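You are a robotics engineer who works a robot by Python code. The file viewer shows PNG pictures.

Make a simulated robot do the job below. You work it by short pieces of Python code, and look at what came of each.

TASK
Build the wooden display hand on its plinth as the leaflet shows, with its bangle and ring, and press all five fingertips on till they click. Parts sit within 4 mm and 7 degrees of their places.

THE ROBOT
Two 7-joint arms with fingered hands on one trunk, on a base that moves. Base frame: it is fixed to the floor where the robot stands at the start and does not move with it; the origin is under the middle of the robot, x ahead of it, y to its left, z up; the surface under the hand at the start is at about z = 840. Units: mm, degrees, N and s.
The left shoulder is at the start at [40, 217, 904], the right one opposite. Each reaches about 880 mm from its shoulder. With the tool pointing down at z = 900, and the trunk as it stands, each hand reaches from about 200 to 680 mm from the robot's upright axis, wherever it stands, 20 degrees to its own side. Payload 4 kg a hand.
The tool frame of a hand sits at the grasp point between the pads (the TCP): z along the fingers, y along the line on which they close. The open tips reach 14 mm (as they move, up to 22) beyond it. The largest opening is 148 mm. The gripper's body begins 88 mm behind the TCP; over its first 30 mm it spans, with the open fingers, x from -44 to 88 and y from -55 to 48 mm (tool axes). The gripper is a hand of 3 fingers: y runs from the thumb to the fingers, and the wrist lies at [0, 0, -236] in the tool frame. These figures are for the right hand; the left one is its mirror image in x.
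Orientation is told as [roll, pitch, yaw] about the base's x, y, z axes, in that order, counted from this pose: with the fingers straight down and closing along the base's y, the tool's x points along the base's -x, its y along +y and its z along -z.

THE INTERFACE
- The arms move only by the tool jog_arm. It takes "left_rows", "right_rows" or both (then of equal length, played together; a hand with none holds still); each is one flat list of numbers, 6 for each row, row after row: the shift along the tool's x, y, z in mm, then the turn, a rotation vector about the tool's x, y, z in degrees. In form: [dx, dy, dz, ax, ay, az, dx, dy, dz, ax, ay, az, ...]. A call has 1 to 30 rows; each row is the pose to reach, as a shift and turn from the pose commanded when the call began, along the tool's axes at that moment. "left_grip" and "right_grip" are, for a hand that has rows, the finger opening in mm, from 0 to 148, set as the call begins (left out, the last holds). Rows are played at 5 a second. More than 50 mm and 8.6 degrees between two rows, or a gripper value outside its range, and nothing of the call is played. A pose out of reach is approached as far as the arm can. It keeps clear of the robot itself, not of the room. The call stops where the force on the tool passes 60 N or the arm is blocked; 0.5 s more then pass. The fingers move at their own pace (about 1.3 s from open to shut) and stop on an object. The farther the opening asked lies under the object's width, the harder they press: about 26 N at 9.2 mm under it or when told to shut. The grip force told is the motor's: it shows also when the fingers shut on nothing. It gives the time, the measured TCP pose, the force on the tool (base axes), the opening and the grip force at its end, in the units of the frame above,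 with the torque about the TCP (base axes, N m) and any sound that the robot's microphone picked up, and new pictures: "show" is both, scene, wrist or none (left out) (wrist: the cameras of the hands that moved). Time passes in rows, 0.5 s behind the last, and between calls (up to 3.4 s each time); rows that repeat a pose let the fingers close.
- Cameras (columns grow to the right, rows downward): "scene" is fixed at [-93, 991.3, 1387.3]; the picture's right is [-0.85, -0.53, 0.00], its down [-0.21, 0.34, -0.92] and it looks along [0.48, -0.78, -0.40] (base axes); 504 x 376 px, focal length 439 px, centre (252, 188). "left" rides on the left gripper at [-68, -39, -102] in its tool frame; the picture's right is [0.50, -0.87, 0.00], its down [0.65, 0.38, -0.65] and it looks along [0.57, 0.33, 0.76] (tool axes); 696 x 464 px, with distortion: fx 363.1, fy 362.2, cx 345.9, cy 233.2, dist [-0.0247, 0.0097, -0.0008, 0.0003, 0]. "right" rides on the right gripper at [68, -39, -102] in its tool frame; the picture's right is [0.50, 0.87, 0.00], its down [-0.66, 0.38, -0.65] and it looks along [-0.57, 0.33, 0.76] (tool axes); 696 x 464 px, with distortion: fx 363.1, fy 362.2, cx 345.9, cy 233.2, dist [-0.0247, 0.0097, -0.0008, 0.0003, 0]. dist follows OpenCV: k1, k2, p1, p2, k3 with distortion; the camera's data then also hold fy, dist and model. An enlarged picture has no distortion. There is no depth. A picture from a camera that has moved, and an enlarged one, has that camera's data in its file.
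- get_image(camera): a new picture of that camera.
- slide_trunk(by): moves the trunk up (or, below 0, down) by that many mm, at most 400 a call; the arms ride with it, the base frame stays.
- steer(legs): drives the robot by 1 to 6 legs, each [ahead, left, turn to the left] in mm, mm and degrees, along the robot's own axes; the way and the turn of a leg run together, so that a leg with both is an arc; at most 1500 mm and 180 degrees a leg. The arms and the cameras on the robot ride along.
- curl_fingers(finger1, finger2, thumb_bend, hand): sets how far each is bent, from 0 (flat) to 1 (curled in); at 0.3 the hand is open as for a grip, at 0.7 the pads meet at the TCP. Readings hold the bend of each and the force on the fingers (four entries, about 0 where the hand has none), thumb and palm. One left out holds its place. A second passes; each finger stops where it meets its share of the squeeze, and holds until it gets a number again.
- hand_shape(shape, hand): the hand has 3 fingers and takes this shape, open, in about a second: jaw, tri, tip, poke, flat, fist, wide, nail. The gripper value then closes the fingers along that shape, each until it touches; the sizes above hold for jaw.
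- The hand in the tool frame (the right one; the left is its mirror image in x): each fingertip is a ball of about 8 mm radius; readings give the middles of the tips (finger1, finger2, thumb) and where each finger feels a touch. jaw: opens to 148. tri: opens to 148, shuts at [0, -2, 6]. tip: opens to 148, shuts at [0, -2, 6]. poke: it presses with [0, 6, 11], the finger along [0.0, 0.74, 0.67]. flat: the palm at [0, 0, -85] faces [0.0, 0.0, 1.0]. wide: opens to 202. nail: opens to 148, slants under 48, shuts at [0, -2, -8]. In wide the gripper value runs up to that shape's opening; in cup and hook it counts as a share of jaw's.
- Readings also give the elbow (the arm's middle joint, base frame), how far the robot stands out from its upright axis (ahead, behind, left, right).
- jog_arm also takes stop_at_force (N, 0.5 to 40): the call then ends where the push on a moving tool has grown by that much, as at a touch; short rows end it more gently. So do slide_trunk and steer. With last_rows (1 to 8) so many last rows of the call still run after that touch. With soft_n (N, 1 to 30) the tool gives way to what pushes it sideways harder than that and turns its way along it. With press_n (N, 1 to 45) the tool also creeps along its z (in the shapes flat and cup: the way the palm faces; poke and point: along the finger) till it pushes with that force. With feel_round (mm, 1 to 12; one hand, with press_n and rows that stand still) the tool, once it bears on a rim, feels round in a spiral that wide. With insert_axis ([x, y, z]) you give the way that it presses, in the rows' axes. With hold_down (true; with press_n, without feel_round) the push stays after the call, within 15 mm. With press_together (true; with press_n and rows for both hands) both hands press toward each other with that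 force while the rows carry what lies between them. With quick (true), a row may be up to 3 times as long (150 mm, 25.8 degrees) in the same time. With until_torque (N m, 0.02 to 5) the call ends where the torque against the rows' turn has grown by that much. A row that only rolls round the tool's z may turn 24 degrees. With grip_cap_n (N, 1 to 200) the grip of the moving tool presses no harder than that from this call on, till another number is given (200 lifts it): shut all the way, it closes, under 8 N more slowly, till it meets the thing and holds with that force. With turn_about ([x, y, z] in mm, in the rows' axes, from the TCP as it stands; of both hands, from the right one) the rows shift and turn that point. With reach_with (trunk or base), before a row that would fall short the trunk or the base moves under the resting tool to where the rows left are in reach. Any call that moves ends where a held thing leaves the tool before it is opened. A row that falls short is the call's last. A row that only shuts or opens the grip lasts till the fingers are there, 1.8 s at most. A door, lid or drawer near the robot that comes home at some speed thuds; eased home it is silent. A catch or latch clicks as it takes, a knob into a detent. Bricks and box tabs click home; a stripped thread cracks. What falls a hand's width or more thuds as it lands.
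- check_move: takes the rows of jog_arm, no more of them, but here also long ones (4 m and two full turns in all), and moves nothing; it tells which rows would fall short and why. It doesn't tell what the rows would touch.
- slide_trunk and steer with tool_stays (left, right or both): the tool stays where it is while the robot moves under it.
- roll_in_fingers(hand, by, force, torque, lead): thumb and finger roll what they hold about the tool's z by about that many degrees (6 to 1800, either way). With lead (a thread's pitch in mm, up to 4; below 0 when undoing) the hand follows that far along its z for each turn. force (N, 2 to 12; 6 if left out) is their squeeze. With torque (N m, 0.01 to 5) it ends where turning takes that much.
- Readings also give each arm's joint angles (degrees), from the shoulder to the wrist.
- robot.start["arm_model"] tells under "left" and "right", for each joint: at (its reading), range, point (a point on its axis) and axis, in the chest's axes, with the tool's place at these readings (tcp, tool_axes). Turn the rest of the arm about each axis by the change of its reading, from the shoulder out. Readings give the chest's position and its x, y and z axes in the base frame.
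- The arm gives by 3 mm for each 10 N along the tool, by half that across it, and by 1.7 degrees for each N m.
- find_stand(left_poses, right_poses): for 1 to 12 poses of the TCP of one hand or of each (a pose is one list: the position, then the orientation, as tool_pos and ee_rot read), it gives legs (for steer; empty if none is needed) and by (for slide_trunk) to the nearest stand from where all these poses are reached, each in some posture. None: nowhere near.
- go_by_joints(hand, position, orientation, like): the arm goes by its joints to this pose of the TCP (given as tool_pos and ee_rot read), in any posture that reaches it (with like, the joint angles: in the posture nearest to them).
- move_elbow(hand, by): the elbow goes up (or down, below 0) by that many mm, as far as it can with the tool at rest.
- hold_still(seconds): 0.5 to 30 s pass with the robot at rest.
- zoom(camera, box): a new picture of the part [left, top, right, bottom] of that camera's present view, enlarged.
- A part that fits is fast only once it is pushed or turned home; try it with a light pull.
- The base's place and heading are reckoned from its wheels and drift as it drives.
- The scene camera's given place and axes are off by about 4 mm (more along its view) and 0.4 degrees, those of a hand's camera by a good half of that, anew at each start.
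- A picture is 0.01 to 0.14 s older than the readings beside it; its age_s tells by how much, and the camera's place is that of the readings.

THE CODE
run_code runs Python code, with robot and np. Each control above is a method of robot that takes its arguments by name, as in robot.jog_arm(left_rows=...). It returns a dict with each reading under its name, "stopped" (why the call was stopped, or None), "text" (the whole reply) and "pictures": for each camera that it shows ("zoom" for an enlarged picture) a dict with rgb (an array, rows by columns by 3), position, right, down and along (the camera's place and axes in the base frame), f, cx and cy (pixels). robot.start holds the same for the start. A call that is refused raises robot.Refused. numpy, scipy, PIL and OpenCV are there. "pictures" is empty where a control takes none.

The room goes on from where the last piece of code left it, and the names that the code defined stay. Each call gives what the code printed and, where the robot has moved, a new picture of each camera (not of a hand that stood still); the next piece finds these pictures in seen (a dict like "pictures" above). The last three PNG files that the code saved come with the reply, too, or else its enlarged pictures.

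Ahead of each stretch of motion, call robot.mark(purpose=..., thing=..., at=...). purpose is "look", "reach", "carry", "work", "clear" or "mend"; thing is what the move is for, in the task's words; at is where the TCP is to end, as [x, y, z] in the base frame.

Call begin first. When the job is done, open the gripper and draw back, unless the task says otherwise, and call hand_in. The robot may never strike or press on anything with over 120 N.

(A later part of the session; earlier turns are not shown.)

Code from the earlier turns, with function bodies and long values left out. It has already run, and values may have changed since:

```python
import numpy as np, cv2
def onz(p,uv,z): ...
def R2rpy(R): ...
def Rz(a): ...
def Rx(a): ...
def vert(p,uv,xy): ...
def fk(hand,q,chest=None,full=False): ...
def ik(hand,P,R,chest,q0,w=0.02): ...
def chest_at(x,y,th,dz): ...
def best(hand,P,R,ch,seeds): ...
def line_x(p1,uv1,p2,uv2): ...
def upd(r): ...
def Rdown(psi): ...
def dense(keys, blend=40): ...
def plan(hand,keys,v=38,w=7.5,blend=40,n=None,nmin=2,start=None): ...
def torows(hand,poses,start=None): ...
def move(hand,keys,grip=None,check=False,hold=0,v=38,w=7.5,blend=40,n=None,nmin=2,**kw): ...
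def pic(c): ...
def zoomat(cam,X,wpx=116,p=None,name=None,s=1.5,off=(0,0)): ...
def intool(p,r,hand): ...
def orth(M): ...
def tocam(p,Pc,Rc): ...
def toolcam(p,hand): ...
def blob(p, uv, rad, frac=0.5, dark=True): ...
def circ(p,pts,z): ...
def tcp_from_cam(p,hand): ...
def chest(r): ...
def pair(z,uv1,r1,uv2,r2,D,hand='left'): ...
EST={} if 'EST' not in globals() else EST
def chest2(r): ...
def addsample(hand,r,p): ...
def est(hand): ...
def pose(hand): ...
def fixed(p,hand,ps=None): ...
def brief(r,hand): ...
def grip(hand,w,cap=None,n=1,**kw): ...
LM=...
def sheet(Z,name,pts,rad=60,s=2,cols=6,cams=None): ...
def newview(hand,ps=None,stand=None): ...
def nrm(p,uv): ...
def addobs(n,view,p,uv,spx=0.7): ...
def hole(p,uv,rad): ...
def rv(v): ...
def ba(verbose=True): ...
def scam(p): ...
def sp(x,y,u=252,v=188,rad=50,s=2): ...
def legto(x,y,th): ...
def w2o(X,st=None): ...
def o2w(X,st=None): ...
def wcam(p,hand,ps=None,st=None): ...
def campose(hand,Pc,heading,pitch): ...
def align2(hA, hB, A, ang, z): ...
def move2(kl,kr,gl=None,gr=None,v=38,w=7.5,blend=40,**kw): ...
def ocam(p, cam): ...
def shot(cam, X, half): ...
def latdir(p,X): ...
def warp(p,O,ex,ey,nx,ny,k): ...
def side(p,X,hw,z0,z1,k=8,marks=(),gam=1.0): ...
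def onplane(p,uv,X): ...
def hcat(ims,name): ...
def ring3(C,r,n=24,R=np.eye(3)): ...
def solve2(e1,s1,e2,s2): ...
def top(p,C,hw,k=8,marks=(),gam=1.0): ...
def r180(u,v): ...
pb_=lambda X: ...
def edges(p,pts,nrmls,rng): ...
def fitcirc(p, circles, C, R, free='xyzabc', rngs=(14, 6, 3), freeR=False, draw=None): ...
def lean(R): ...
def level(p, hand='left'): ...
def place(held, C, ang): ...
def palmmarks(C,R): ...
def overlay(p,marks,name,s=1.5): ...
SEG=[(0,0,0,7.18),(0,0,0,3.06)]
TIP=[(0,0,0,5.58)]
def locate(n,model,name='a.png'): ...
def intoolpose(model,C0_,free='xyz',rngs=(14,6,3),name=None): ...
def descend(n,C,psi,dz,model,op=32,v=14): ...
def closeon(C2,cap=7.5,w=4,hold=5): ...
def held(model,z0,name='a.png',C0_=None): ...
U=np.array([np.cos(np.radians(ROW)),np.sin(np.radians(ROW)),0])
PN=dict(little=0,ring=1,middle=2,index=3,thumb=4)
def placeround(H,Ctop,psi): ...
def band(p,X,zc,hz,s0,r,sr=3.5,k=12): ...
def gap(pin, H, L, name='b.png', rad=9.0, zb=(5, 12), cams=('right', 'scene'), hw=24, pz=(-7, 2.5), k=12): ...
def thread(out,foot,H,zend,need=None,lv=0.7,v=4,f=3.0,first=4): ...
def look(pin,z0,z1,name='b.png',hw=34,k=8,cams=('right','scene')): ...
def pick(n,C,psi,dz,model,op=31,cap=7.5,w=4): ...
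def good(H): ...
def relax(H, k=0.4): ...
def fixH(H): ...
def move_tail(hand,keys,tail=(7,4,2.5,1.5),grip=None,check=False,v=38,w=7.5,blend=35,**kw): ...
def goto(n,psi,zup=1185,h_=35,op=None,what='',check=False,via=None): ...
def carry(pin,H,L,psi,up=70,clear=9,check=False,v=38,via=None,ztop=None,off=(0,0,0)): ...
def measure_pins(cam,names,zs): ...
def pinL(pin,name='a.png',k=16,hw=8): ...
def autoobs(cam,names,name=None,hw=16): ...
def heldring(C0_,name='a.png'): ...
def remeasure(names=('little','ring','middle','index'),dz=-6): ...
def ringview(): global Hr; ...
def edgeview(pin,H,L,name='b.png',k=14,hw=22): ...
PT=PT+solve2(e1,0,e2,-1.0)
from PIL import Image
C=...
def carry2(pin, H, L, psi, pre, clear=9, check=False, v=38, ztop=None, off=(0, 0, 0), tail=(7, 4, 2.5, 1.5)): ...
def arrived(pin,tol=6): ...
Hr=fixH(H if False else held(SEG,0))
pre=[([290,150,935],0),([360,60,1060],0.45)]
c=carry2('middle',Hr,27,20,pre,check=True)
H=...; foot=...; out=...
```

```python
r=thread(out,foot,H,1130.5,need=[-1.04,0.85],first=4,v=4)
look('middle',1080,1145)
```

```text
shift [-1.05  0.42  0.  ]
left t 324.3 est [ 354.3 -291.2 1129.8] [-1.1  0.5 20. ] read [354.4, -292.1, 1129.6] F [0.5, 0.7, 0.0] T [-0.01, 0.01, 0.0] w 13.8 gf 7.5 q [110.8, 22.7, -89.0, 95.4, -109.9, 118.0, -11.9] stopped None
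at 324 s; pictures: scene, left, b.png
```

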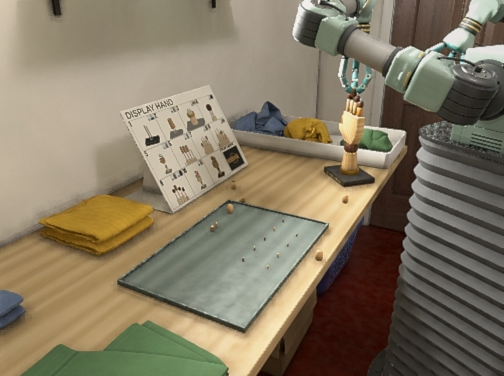

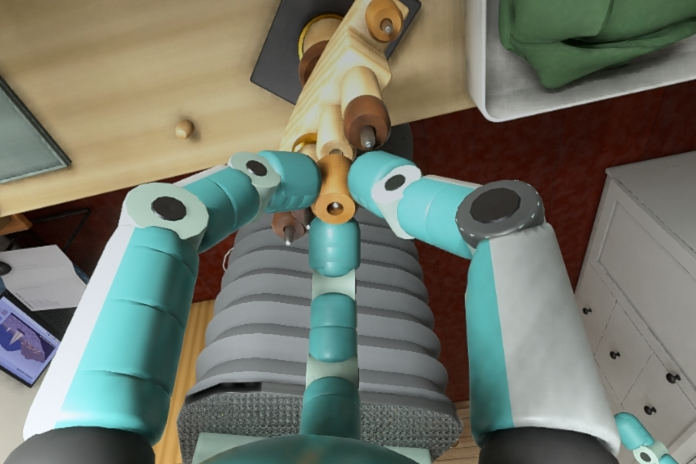

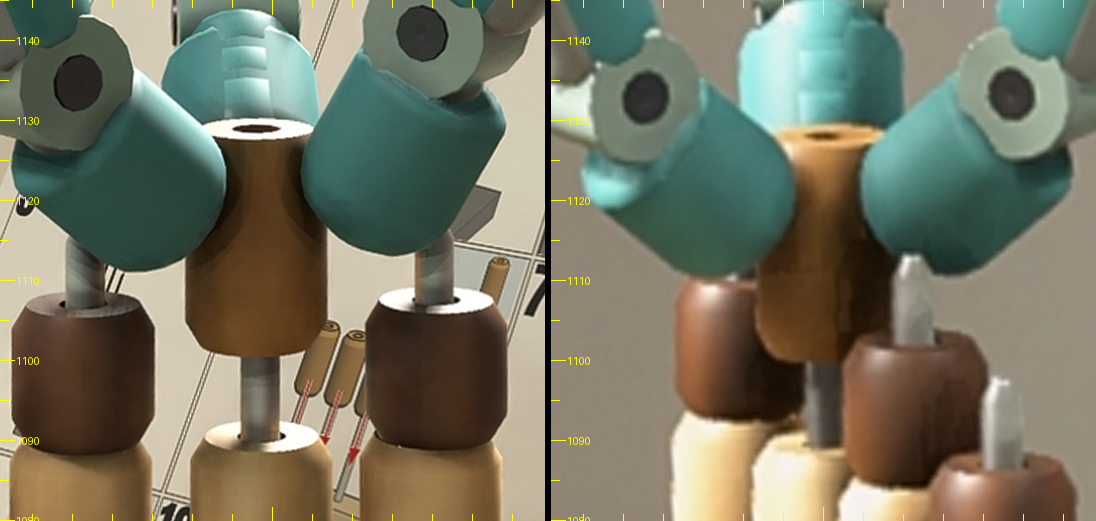

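```python
def goto2(n,psi,pre,h_=35,op=None,what='',check=False):
    P,R=EST['left']; g=w2o(LM[n]); psi0=R2rpy(R)[2]
    keys=[(np.array(p,float),Rdown(psi0+s*(psi-psi0))) for p,s in pre]+[(g+[0,0,h_],Rdown(psi))]
    if check: return move('left',keys+[(g,Rdown(psi))],check=True)
    robot.mark(purpose='reach',thing=what,at=[float(v) for v in g])
    return move_tail('left',keys,tail=(7,4,2),grip=op,blend=30)
P,R=EST['left']; g=w2o(LM['T5'])
pre=[(np.r_[P[:2],1180],0),([330,-190,1165],0),([300,-115,1060],0.5),(g+[2,0,90],1)]
c=goto2('T5',20,pre,check=True)
if 'every row' in c['text']:
    robot.mark(purpose='clear',thing='medium segment on the middle finger',at=[354.,-291.,1180.])
    grip('left',27)
    r=goto2('T5',20,pre,what='fingertip for the middle finger',op=31)
    C,sL=locate('T5',TIP)
    look('middle',1080,1145)
```

```text
15 rows: every row is in reach
left fingertips at the last pose, as now bent (base frame): [[295.0, -96.0, 858.0], [272.0, -104.0, 858.0], [291.0, -121.0, 858.0]]
left t 325.5 est [ 354.9 -290.7 1130.6] [-1.2  0.4 20.1] read [354.2, -292.1, 1129.8] F [0.7, -0.3, 0.3] T [0.0, 0.02, -0.02] w 25.8 gf 0.1 q [110.9, 22.8, -89.0, 95.4, -109.9, 118.0, -11.9] stopped None
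   tips [[-18.5, 11.7, 6.0], [19.3, 11.2, 5.8], [-0.3, -21.0, 6.2]] [0.0, 0.1, 0.1, 0.0, 0.0, 0.1] [0.63, 0.63, 0.63]
left t 329.4 est [ 285.  -106.   897.6] [ 0.1  0.3 20. ] read [285.4, -107.0, 898.1] F [0.4, -0.4, -0.5] T [0.02, 0.01, -0.02] w 29.8 gf 0.1 q [84.6, 51.5, -98.6, 137.3, -132.8, 100.9, 9.2] stopped None
   aim [ 287.  -106.4  898.2] off [-2.   0.4 -0.6] elbow [352.0, 165.9, 1169.6]
T5 at [ 286.69 -106.88  863.21] vs map [-0.3  -0.51  0.  ] res 0.13
at 329 s; pictures: scene, left, a.png, b.png
```

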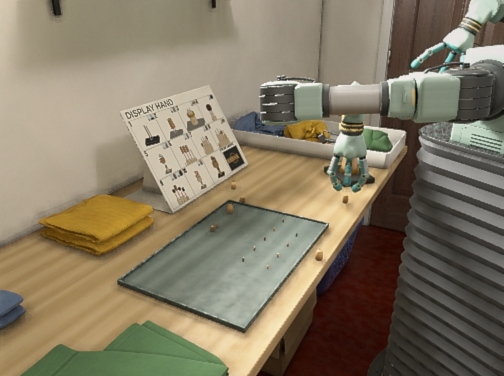

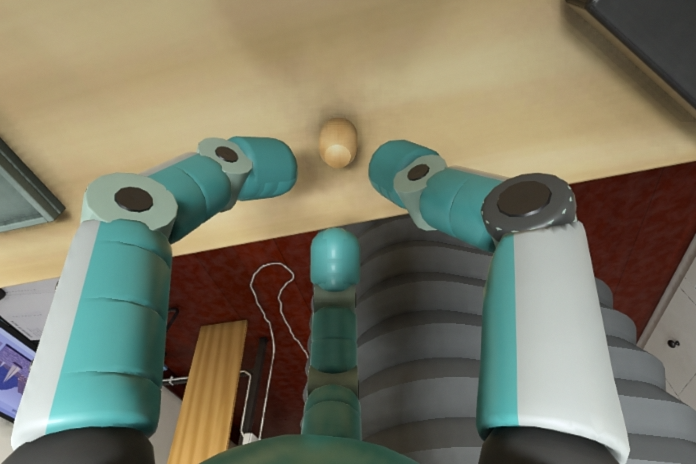

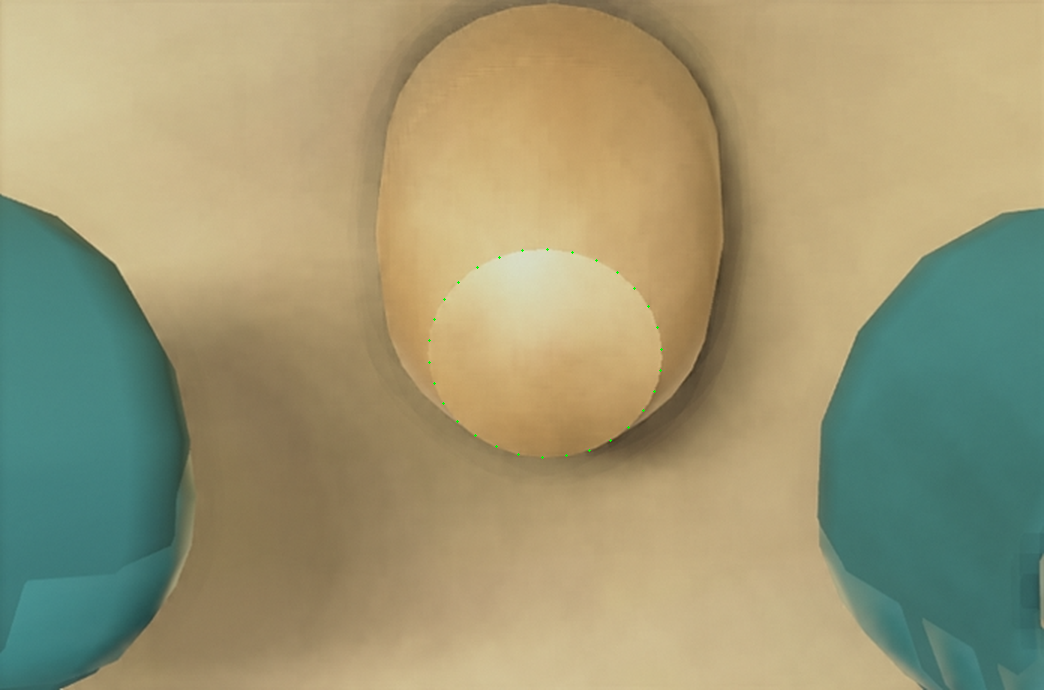

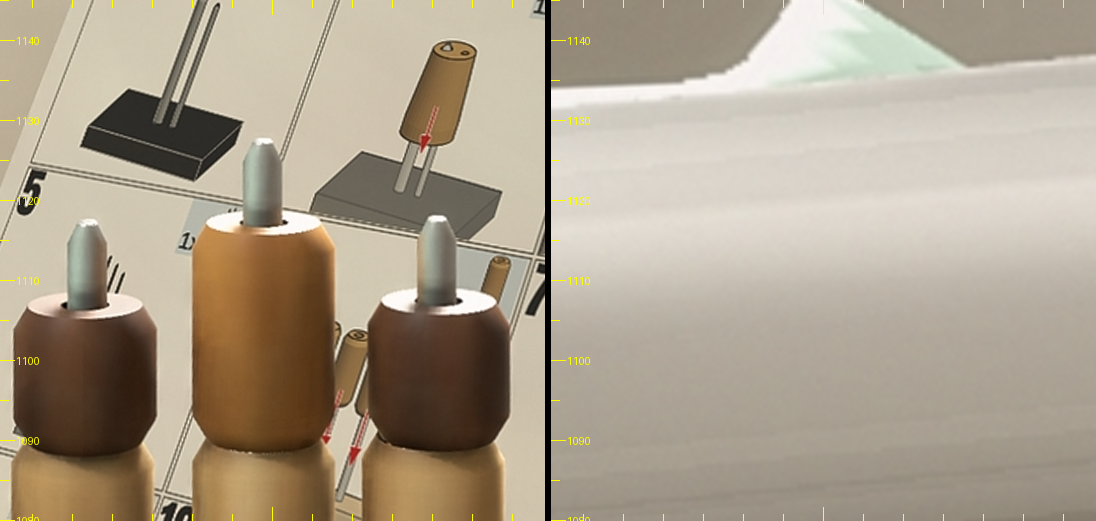

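```python
ims=[]
X=C.copy()
p=shot('scene',[X[0],X[1],851],[14,14,16]); ims.append(side(p,X,16,832,870,16)[0])
try:
    X3=w2o(LM['T4']); p=shot('scene',[X3[0],X3[1],851],[14,14,16]); ims.append(side(p,X3,16,832,870,16)[0])
except Exception as e: print(e)
hcat(ims,'a.png')
p=robot.get_image(camera='right')['pictures']['right']; Image.fromarray(p['rgb']).save('c.png')
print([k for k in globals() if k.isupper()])
print({k:np.round(w2o(v),1) for k,v in LM.items() if k.startswith('rod')})
```

```text
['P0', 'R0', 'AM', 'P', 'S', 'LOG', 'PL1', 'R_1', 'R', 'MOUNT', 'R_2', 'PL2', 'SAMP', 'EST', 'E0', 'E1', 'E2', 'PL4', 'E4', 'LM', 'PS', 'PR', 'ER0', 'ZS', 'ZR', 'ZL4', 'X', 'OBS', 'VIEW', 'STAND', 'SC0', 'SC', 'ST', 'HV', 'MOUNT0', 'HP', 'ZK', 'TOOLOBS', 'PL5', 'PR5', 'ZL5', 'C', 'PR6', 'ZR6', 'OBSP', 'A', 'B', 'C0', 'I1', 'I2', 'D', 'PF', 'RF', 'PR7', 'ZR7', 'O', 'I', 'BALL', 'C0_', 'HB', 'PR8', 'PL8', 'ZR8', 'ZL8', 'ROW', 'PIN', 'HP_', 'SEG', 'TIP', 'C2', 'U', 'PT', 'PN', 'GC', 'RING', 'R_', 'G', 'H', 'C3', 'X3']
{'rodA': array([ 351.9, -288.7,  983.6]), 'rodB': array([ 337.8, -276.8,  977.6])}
at 329 s; pictures: a.png, c.png
```

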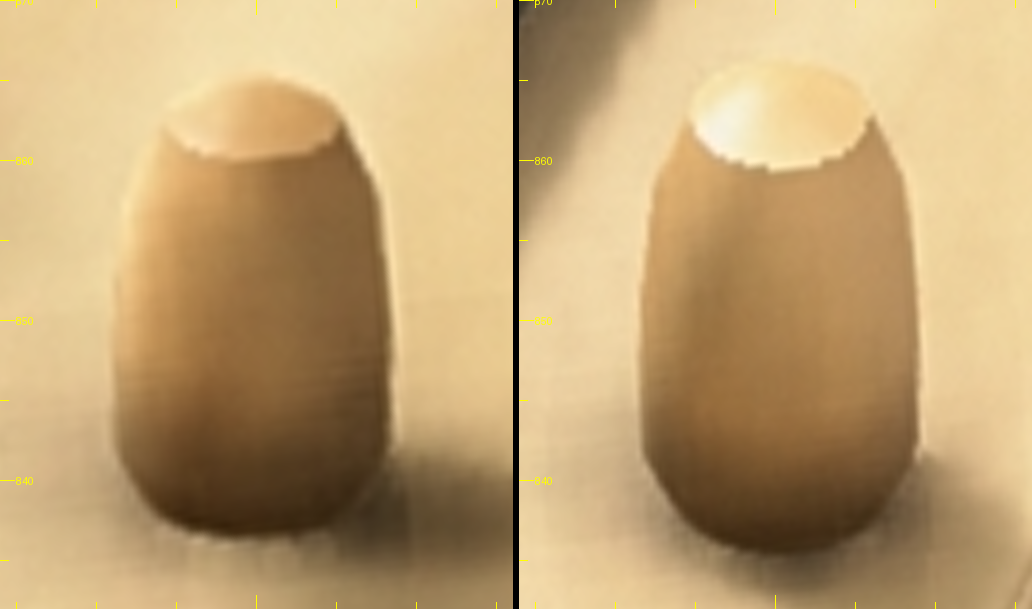

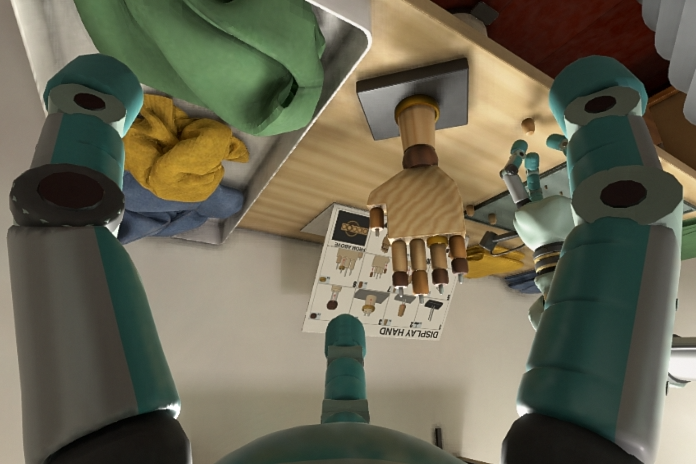

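```python
z=robot.zoom(camera='right',box=[340,45,490,150])['pictures']['zoom']; Image.fromarray(z['rgb']).save('c.png'); ZP=z
H=pick('T5',C,20,0.0,TIP); print(good(H))
```

```text
left t 332.1 est [ 287.7 -107.8  863.8] [ 0.1  0.3 20. ] read [287.4, -108.5, 864.2] F [0.8, 0.2, 0.0] T [0.0, -0.01, 0.02] w 29.8 gf 0.2 q [80.2, 50.7, -100.6, 134.8, -137.2, 98.0, 9.8] stopped None
T5 at [ 287.37 -107.24  863.21] vs map [ 0.38 -0.86  0.  ] res 0.17
part minus grasp centre [ 0.2  -0.05 -0.58]
left t 334.3 est [ 287.7 -107.5  863.8] [ 0.1  0.3 20. ] read [287.6, -108.5, 864.1] F [0.0, 0.3, -0.4] T [0.01, 0.0, 0.0] w 10.8 gf 6.8 q [80.2, 50.8, -100.6, 134.8, -137.1, 97.9, 9.7] stopped None
    [[-13.5, 7.5, 6.1], [11.5, 6.6, 6.4], [0.7, -11.5, 5.8]] [7.1, 6.9, 0.0, 0.1, 6.6, 0.0] [0.67, 0.67, 0.67]
held top [ 0.48  1.53 -0.01] lean [0.5  0.37] res 0.1
True
at 334 s; pictures: scene, left, c.png, a.png
```

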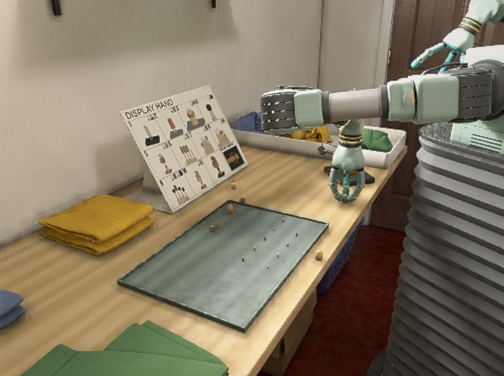

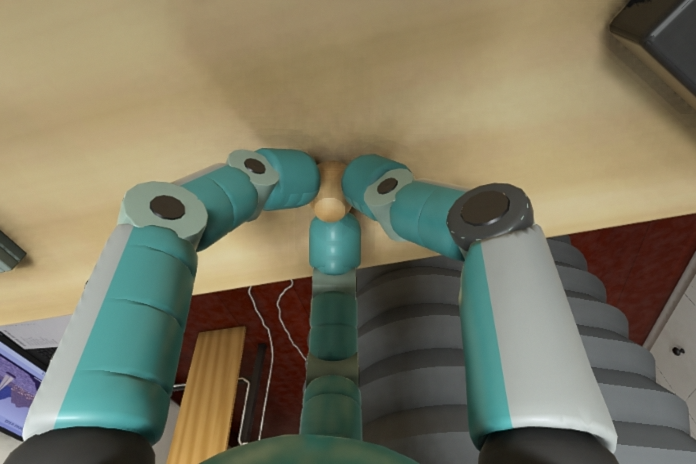

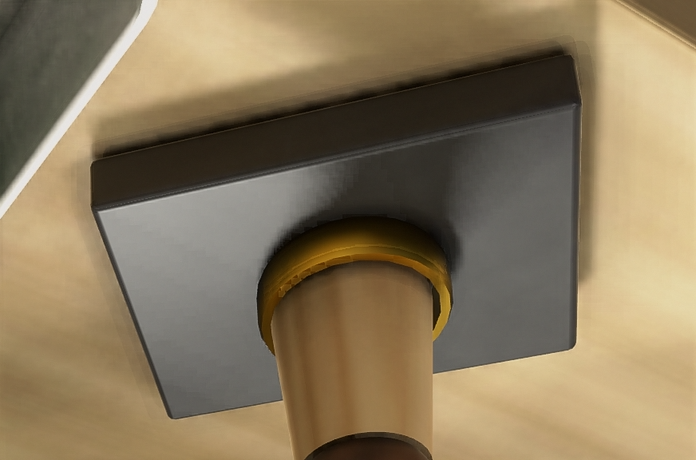

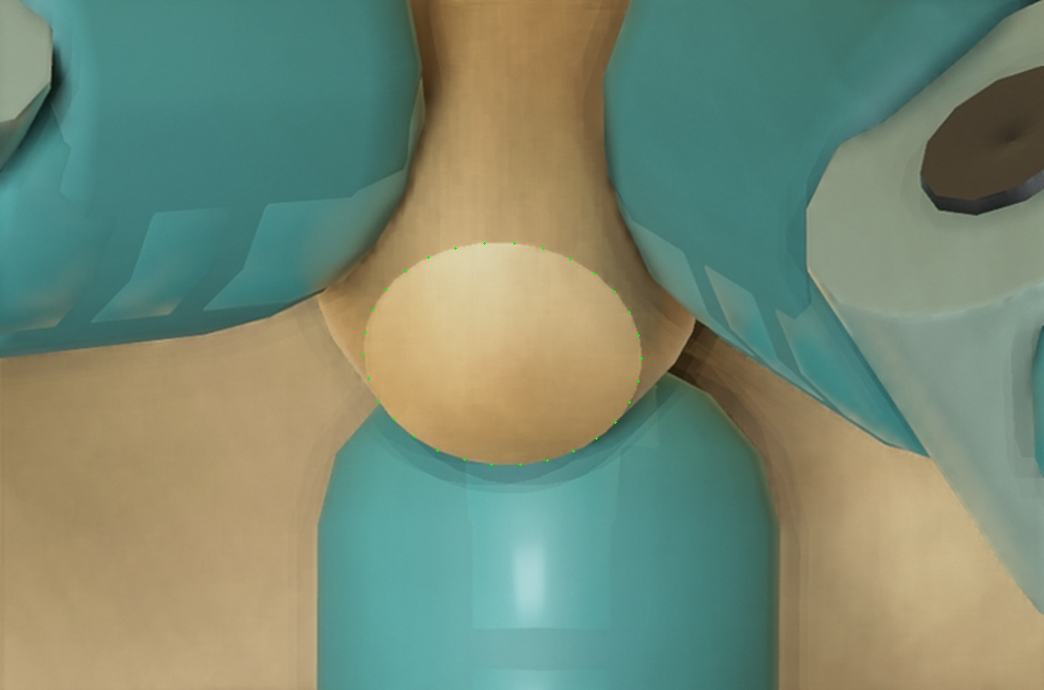

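```python
V=np.array([-U[1],U[0],0]); ctr=np.array([345,-283,0])
for uv,zz in (((95,210),858),((581,103),858),((576,349),858),((171,419),858),((91,162),840),((573,54),840)):
    q=onz(ZP,uv,zz); print(q.round(1),'along %.1f across %.1f'%((q-ctr)@U,(q-ctr)@V))
print('pins',[(round((x-ctr)@U,1),round((x-ctr)@V,1)) for x in PT])
P,R=EST['left']; Hr=relax(H,0.3); pre=[(P+[0,0,70],0),([300,-115,1060],0.3)]
c=carry2('middle',Hr,23,20,pre,check=True)
if 'every row' in c['text']:
    robot.mark(purpose='carry',thing='fingertip onto the middle finger',at=[float(v) for v in PT[PN['middle']]+[0,0,15]])
    r=carry2('middle',Hr,23,20,pre)
    if arrived('middle'): H=fixH(held(TIP,0)); out,foot=edgeview('middle',H,23)
```

```text
[ 368.6 -365.3  858. ] along 71.0 across -47.9
[ 262.  -277.3  858. ] along -67.3 across -49.0
[ 331.4 -193.5  858. ] along -68.0 across 59.8
[ 437.4 -283.3  858. ] along 71.0 across 59.2
[ 368.7 -366.5  840. ] along 71.8 across -48.7
[ 262.  -277.2  840. ] along -67.3 across -49.0
pins [(np.float64(-31.1), np.float64(-0.3)), (np.float64(-9.3), np.float64(-0.2)), (np.float64(12.5), np.float64(-0.2)), (np.float64(34.3), np.float64(-0.2)), (np.float64(59.5), np.float64(-0.2))]
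15 rows: every row is in reach
left fingertips at the last pose, as now bent (base frame): [[363.0, -283.0, 1129.0], [340.0, -291.0, 1128.0], [358.0, -305.0, 1129.0]]
left t 338.7 est [ 352.8 -293.8 1159.9] [ 0.1 -0.3 20.1] read [354.2, -295.1, 1159.8] F [-1.0, 0.2, -0.7] T [-0.01, 0.01, 0.01] w 11.0 gf 7.3 q [114.8, 20.7, -89.9, 91.4, -108.6, 121.6, -15.6] stopped None
   aim [ 354.5 -292.8 1159.5] off [-1.6 -1.   0.4] elbow [351.1, -15.7, 1345.3]
    [6.9, 6.6, 0.1, 0.0, 6.7, 0.0]
held top [0.72 1.2  0.46] lean [-0.52  0.18] res 0.15
right pin -1.54 r 2.45 at px 286 model part 0.16
scene pin 0.58 r 2.25 at px 939 model part 1.30
foot [ 353.4 -292.4 1136.1] over tip by 10.1 lean [-0.81 -0.18]
at 339 s; pictures: scene, left, a.png, b.png
```

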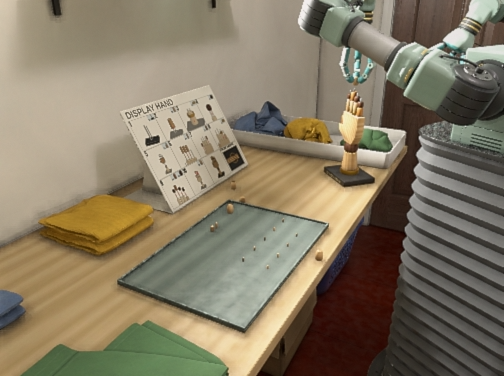

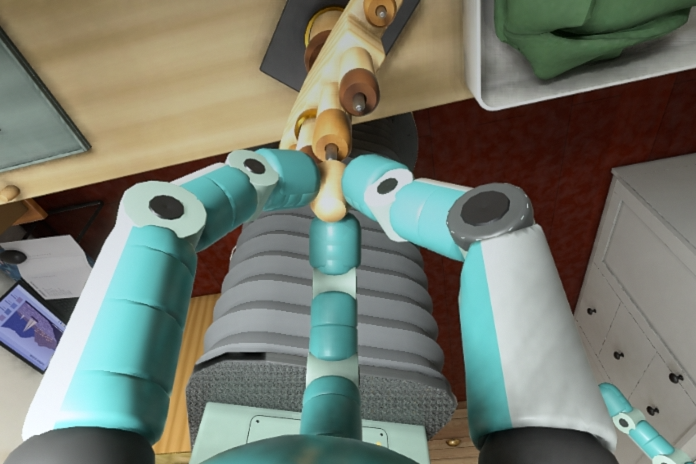

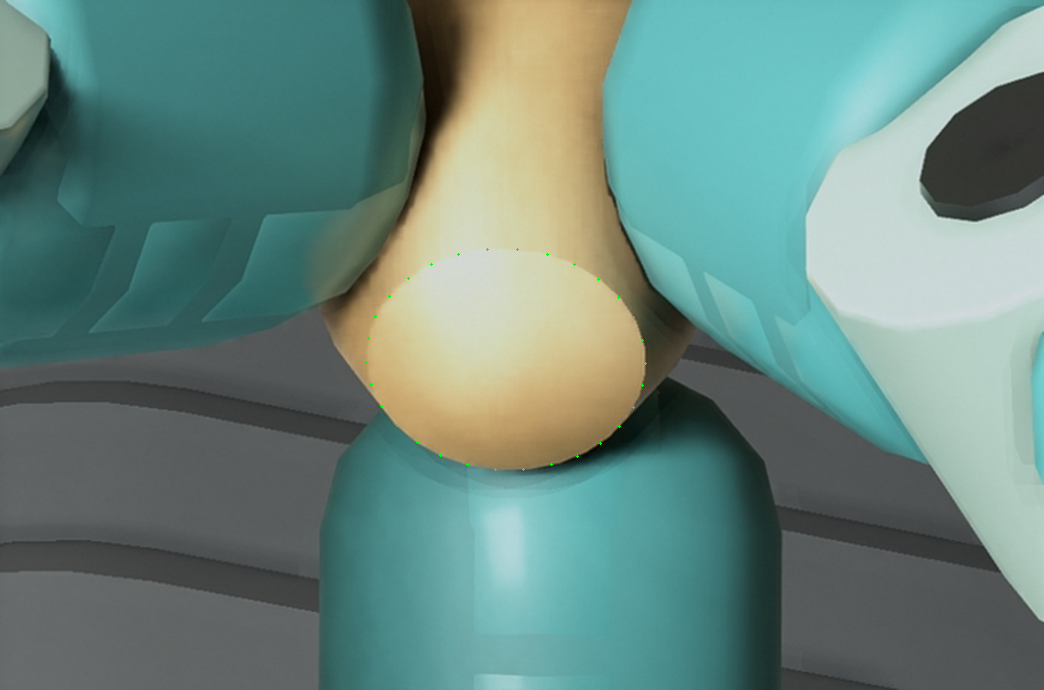

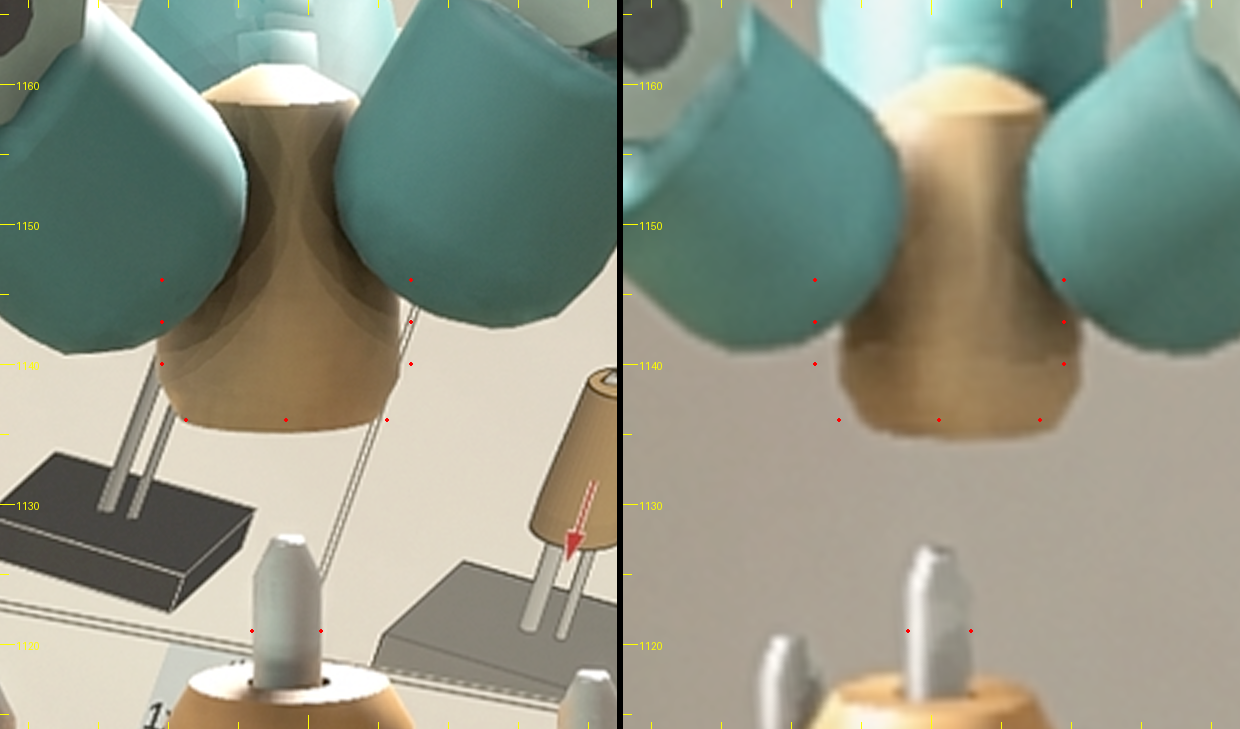

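```python
r=thread(out,foot,H,1141.0,need=[0.55,-1.55],first=4,v=2.5,f=3)
print(r['text'][:400])
look('middle',1100,1155,hw=26,k=11)
```

```text
shift [1.42 0.65 0.  ]
left t 341.1 est [ 355.4 -292.6 1146. ] [ 0.   0.2 20. ] read [356.2, -293.0, 1145.5] F [0.6, 0.0, -0.4] T [-0.01, 0.0, -0.03] w 11.0 gf 7.3 q [113.2, 21.4, -89.9, 92.5, -108.9, 120.2, -14.7] stopped stopped in row 10 (left hand): the force on the tool changed by as much as was asked; the commanded pose now lies on the row's line, as far along as the tool got
   | stopped in row 10 (left hand): the force on the tool changed by as much as was asked; the commanded pose now lies on the row's line, as far along as the tool got
t: 341.1
left_tool_pos: [356.2, -293.0, 1145.5]
left_ee_rot: [0.1, 0.3, 20.0]
left_force: [0.6, 0.0, -0.4]
left_torque: [-0.01, 0.0, -0.03]
left_gripper_width: 11.0
left_grip_force: 7.3
left_shape: jaw
left_bend: [0.67, 0.67, 0.67]
left_finger forces: [6.4, 6.3, 0.0, 0.0, 6.7, 0.1]
left_fingertips: [[-12.2, 7.6, 4.8], [12.5, 6.5, 6.2], [0.2, -13.3, 6.4]]
left_touch: [[-8.1, 4.0, 6.1], [7.3, 4.6, 5
at 341 s; pictures: scene, left, b.png
```

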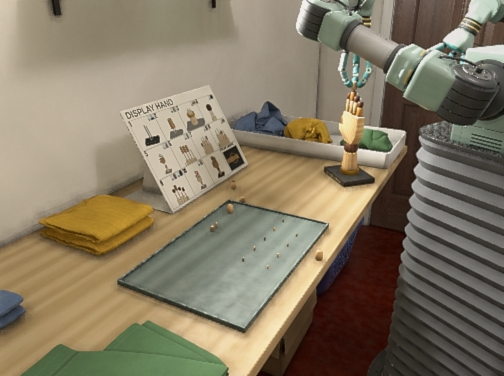

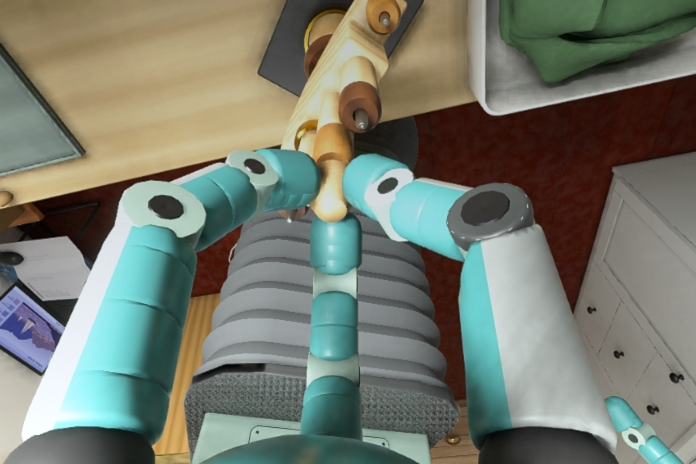

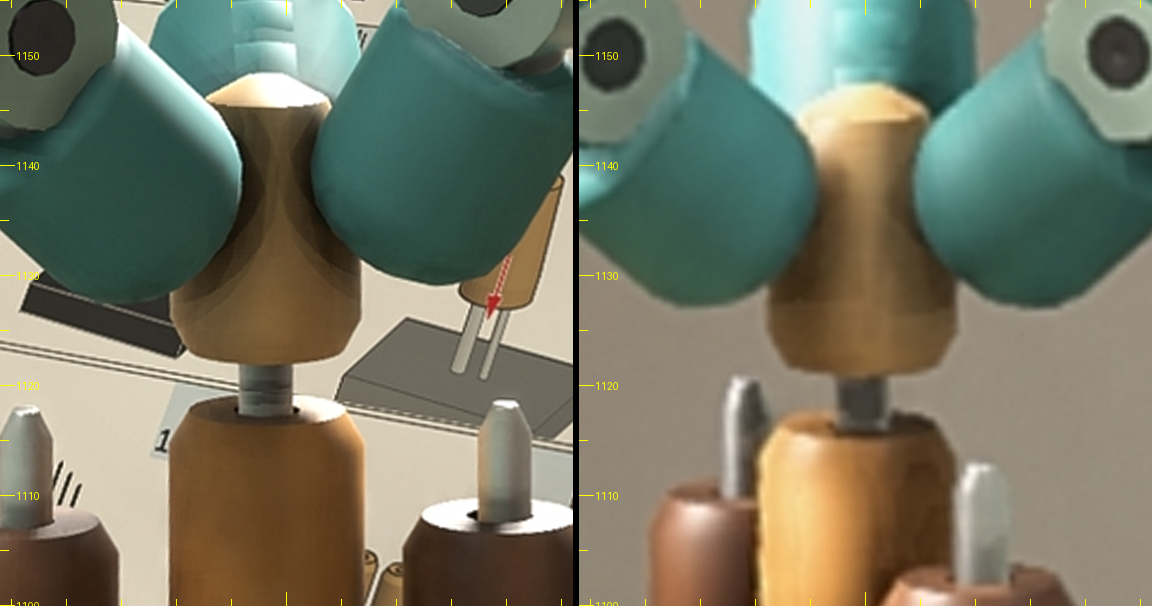

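```python
P,R=EST['left']
robot.mark(purpose='work',thing='middle fingertip, pressed till it clicks',at=[float(v) for v in P-[0,0,5]])
r=move('left',[(P-[0,0,11],R)],v=1.4,stop_at_force=18,grip=0,grip_cap_n=12)
print(r['text'].split('right_tool_pos')[0]); print([ (k,v) for k,v in r.items() if 'sound' in k.lower()]); print(r['text'][-500:])
look('middle',1100,1155,hw=26,k=11)
```

```text
left t 343.3 est [ 354.4 -292.7 1139. ] [-0.1  0.1 20.1] read [355.1, -292.8, 1140.1] F [0.8, -1.0, 7.5] T [-0.04, 0.04, 0.0] w 12.3 gf 11.9 q [112.3, 21.6, -89.9, 93.2, -109.3, 119.4, -13.7] stopped None
   | heard: snap
t: 343.3
left_tool_pos: [355.1, -292.8, 1140.1]
left_ee_rot: [-0.1, 0.1, 20.2]
left_force: [0.8, -1.0, 7.5]
left_torque: [-0.04, 0.04, 0.0]
left_gripper_width: 12.3
left_grip_force: 11.9
left_shape: jaw
left_bend: [0.67, 0.67, 0.67]
left_finger forces: [11.9, 11.5, 0.0, 0.0, 13.3, 0.1]
left_fingertips: [[-12.2, 7.6, 4.8], [12.5, 6.5, 6.2], [0.0, -12.1, 6.0]]
left_touch: [[-8.5, 4.4, 5.0], [7.2, 3.8, 5.6], [0.0, -7.2, 5.7]]
left_joint angles: [112.3, 21.6, -89.9, 93.2, -109.3, 119.4, -13.7]
left_elbow: [353.5, -14.8, 1332.4]

[]
0.6, 40.2, 5.2], [-70.8, 40.2, 6.3], [0.2, -81.9, 5.8]]
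right_joint angles: [104.8, 64.9, -72.8, 128.5, -100.7, 98.8, 100.8]
right_elbow: [-128.9, -736.5, 1251.2]
left joints allow a turn about the tool's z of: [160.0, -210.0]
trunk travel left (down, up): [-370.0, 136.0]
robot x, y, heading: [-108.3, -164.5, -23.5]
stands out: [583.0, 276.0, 382.0, 607.0]
chest position: [-104.9, -166.6, 1198.2]
chest axes: [[0.916, -0.4011, -0.0035], [0.4011, 0.916, 0.0014], [0.0027, -0.0027, 1.0]]
heard: snap
at 343 s; pictures: scene, left, b.png
```

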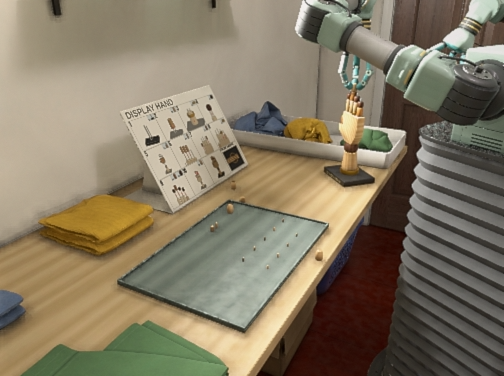

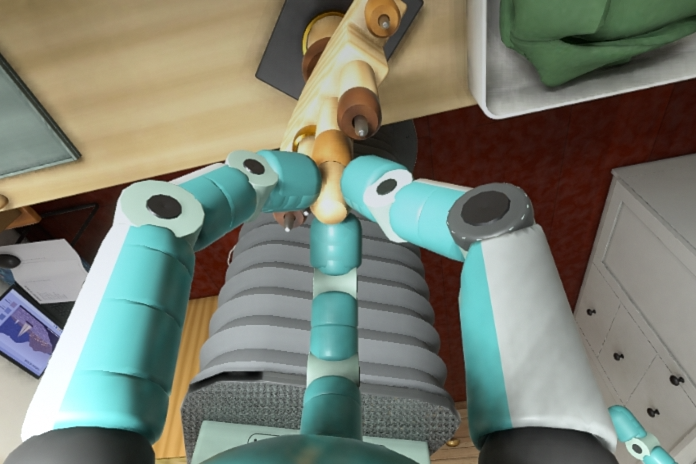

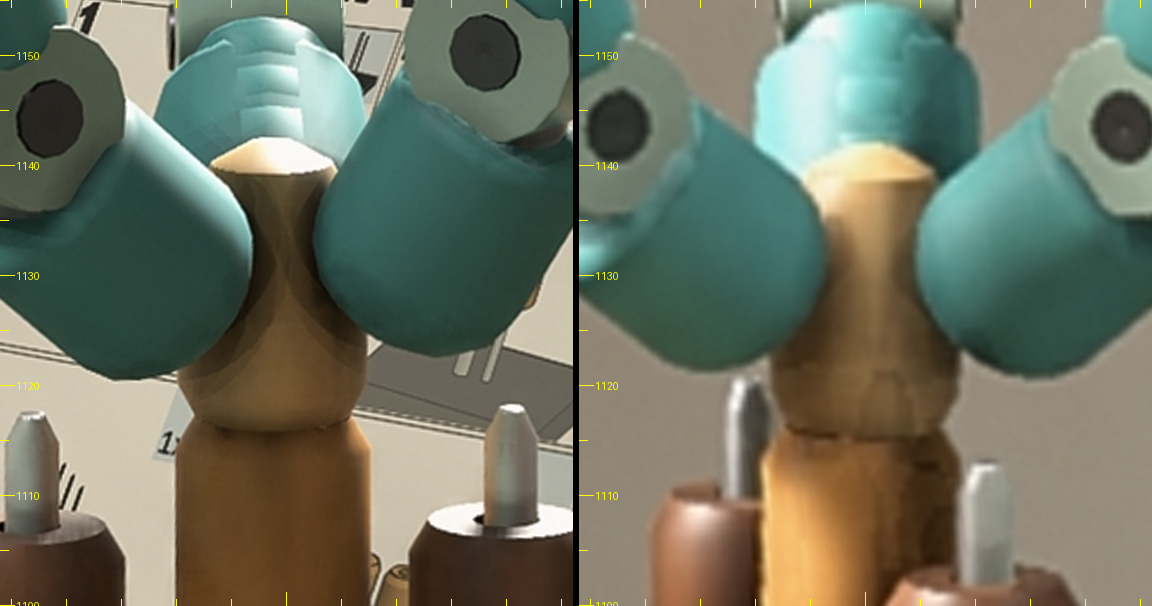

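```python
P,R=EST['left']
robot.mark(purpose='work',thing='middle fingertip, light pull to check',at=[float(v) for v in P+[0,0,2]])
r=move('left',[(P+[0,0,6.3],R)],v=2,hold=2)
print(r['text'].split('right_tool_pos')[0][:330])
look('middle',1030,1150,hw=40,k=7)
```

```text
left t 345.0 est [ 354.9 -292.2 1140.6] [ 0.1  0.2 20.1] read [354.9, -292.4, 1140.6] F [0.3, 0.5, -1.6] T [0.0, 0.04, 0.02] w 11.9 gf 12.0 q [112.6, 21.5, -90.0, 93.1, -109.1, 119.7, -13.9] stopped None
t: 345.0
left_tool_pos: [354.9, -292.4, 1140.6]
left_ee_rot: [0.3, 0.3, 20.1]
left_force: [0.3, 0.5, -1.6]
left_mean force: [-0.24, -0.08, -1.33]
left_torque: [0.0, 0.04, 0.02]
left_gripper_width: 11.9
left_grip_force: 12.0
left_shape: jaw
left_bend: [0.67, 0.67, 0.67]
left_finger forces: [9.5, 10.2, 0.0, 0.0, 10.5, 0.0]
left_fi
at 345 s; pictures: scene, b.png
```

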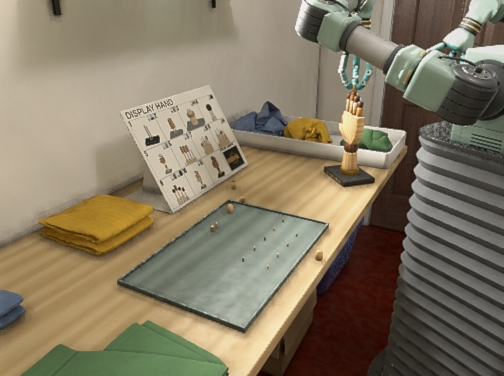

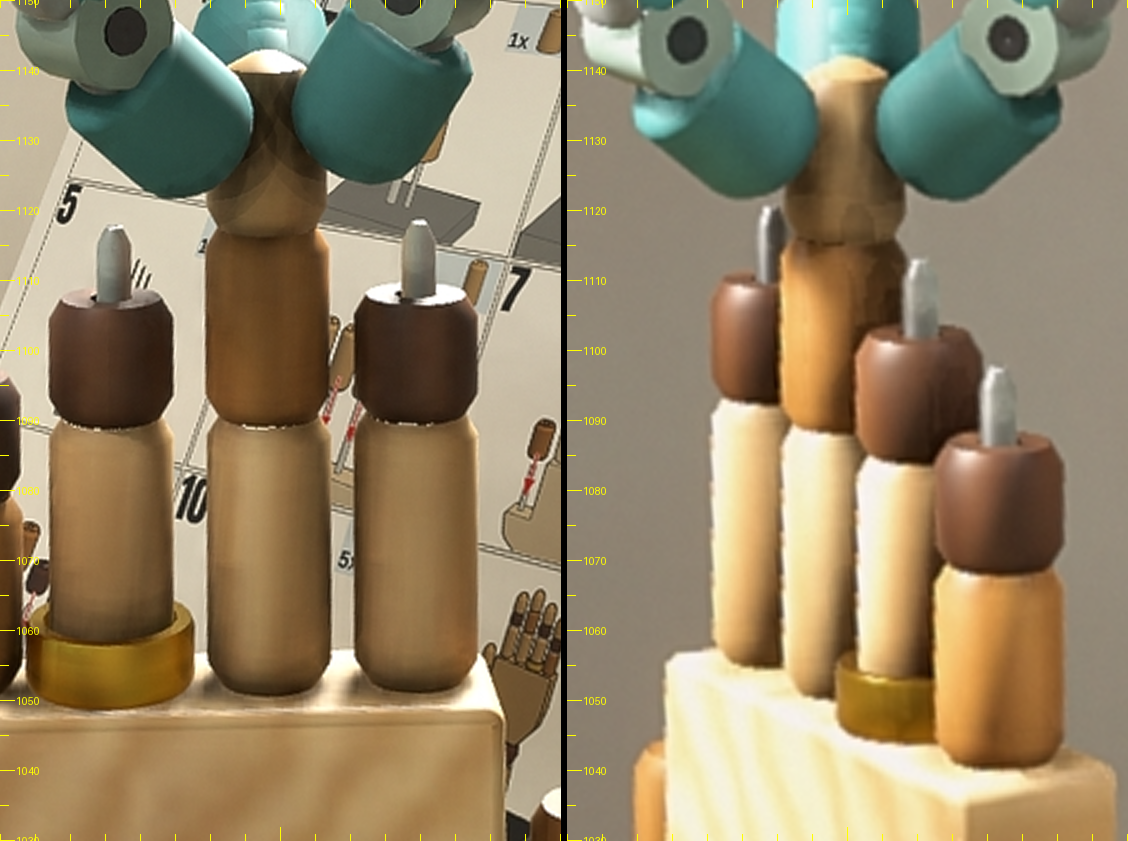

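```python
c=goto('T3',-10,zup=1192,check=True)
if 'every row' in c['text']:
    robot.mark(purpose='clear',thing='middle fingertip',at=[354.,-292.,1192.])
    grip('left',28,cap=7.5)
    r=goto('T3',-10,zup=1192,what='fingertip for the ring finger',op=31)
    C,sL=locate('T3',TIP)
    look('middle',1030,1150,hw=40,k=7)
```

```text
19 rows: every row is in reach
left fingertips at the last pose, as now bent (base frame): [[537.0, 133.0, 865.0], [513.0, 136.0, 864.0], [521.0, 116.0, 865.0]]
left t 346.2 est [ 354.4 -292.6 1140.3] [ 0.1  0.2 20. ] read [354.7, -293.8, 1139.9] F [-0.6, -0.9, 0.1] T [0.0, 0.02, 0.01] w 27.7 gf 0.0 q [112.6, 21.5, -90.0, 93.1, -109.1, 119.7, -14.0] stopped None
   tips [[-18.8, 11.1, 5.8], [19.0, 11.6, 6.1], [0.9, -21.5, 5.6]] [0.1, 0.1, 0.0, 0.1, 0.0, 0.0] [0.63, 0.62, 0.62]
left t 351.0 est [521.6 131.5 904.2] [ -0.1  -0.  -10.1] read [521.4, 131.7, 904.9] F [0.6, 0.6, -0.1] T [0.0, 0.02, 0.0] w 32.4 gf 0.1 q [97.7, 71.1, -111.4, 85.0, -113.1, 90.6, -90.2] stopped None
   aim [521.6 129.2 904.3] off [-0.   2.3 -0.1] elbow [283.4, 267.3, 1207.5]
T3 at [521.46 129.46 869.28] vs map [-0.15  0.24  0.  ] res 0.34
at 351 s; pictures: scene, left, a.png, b.png
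```

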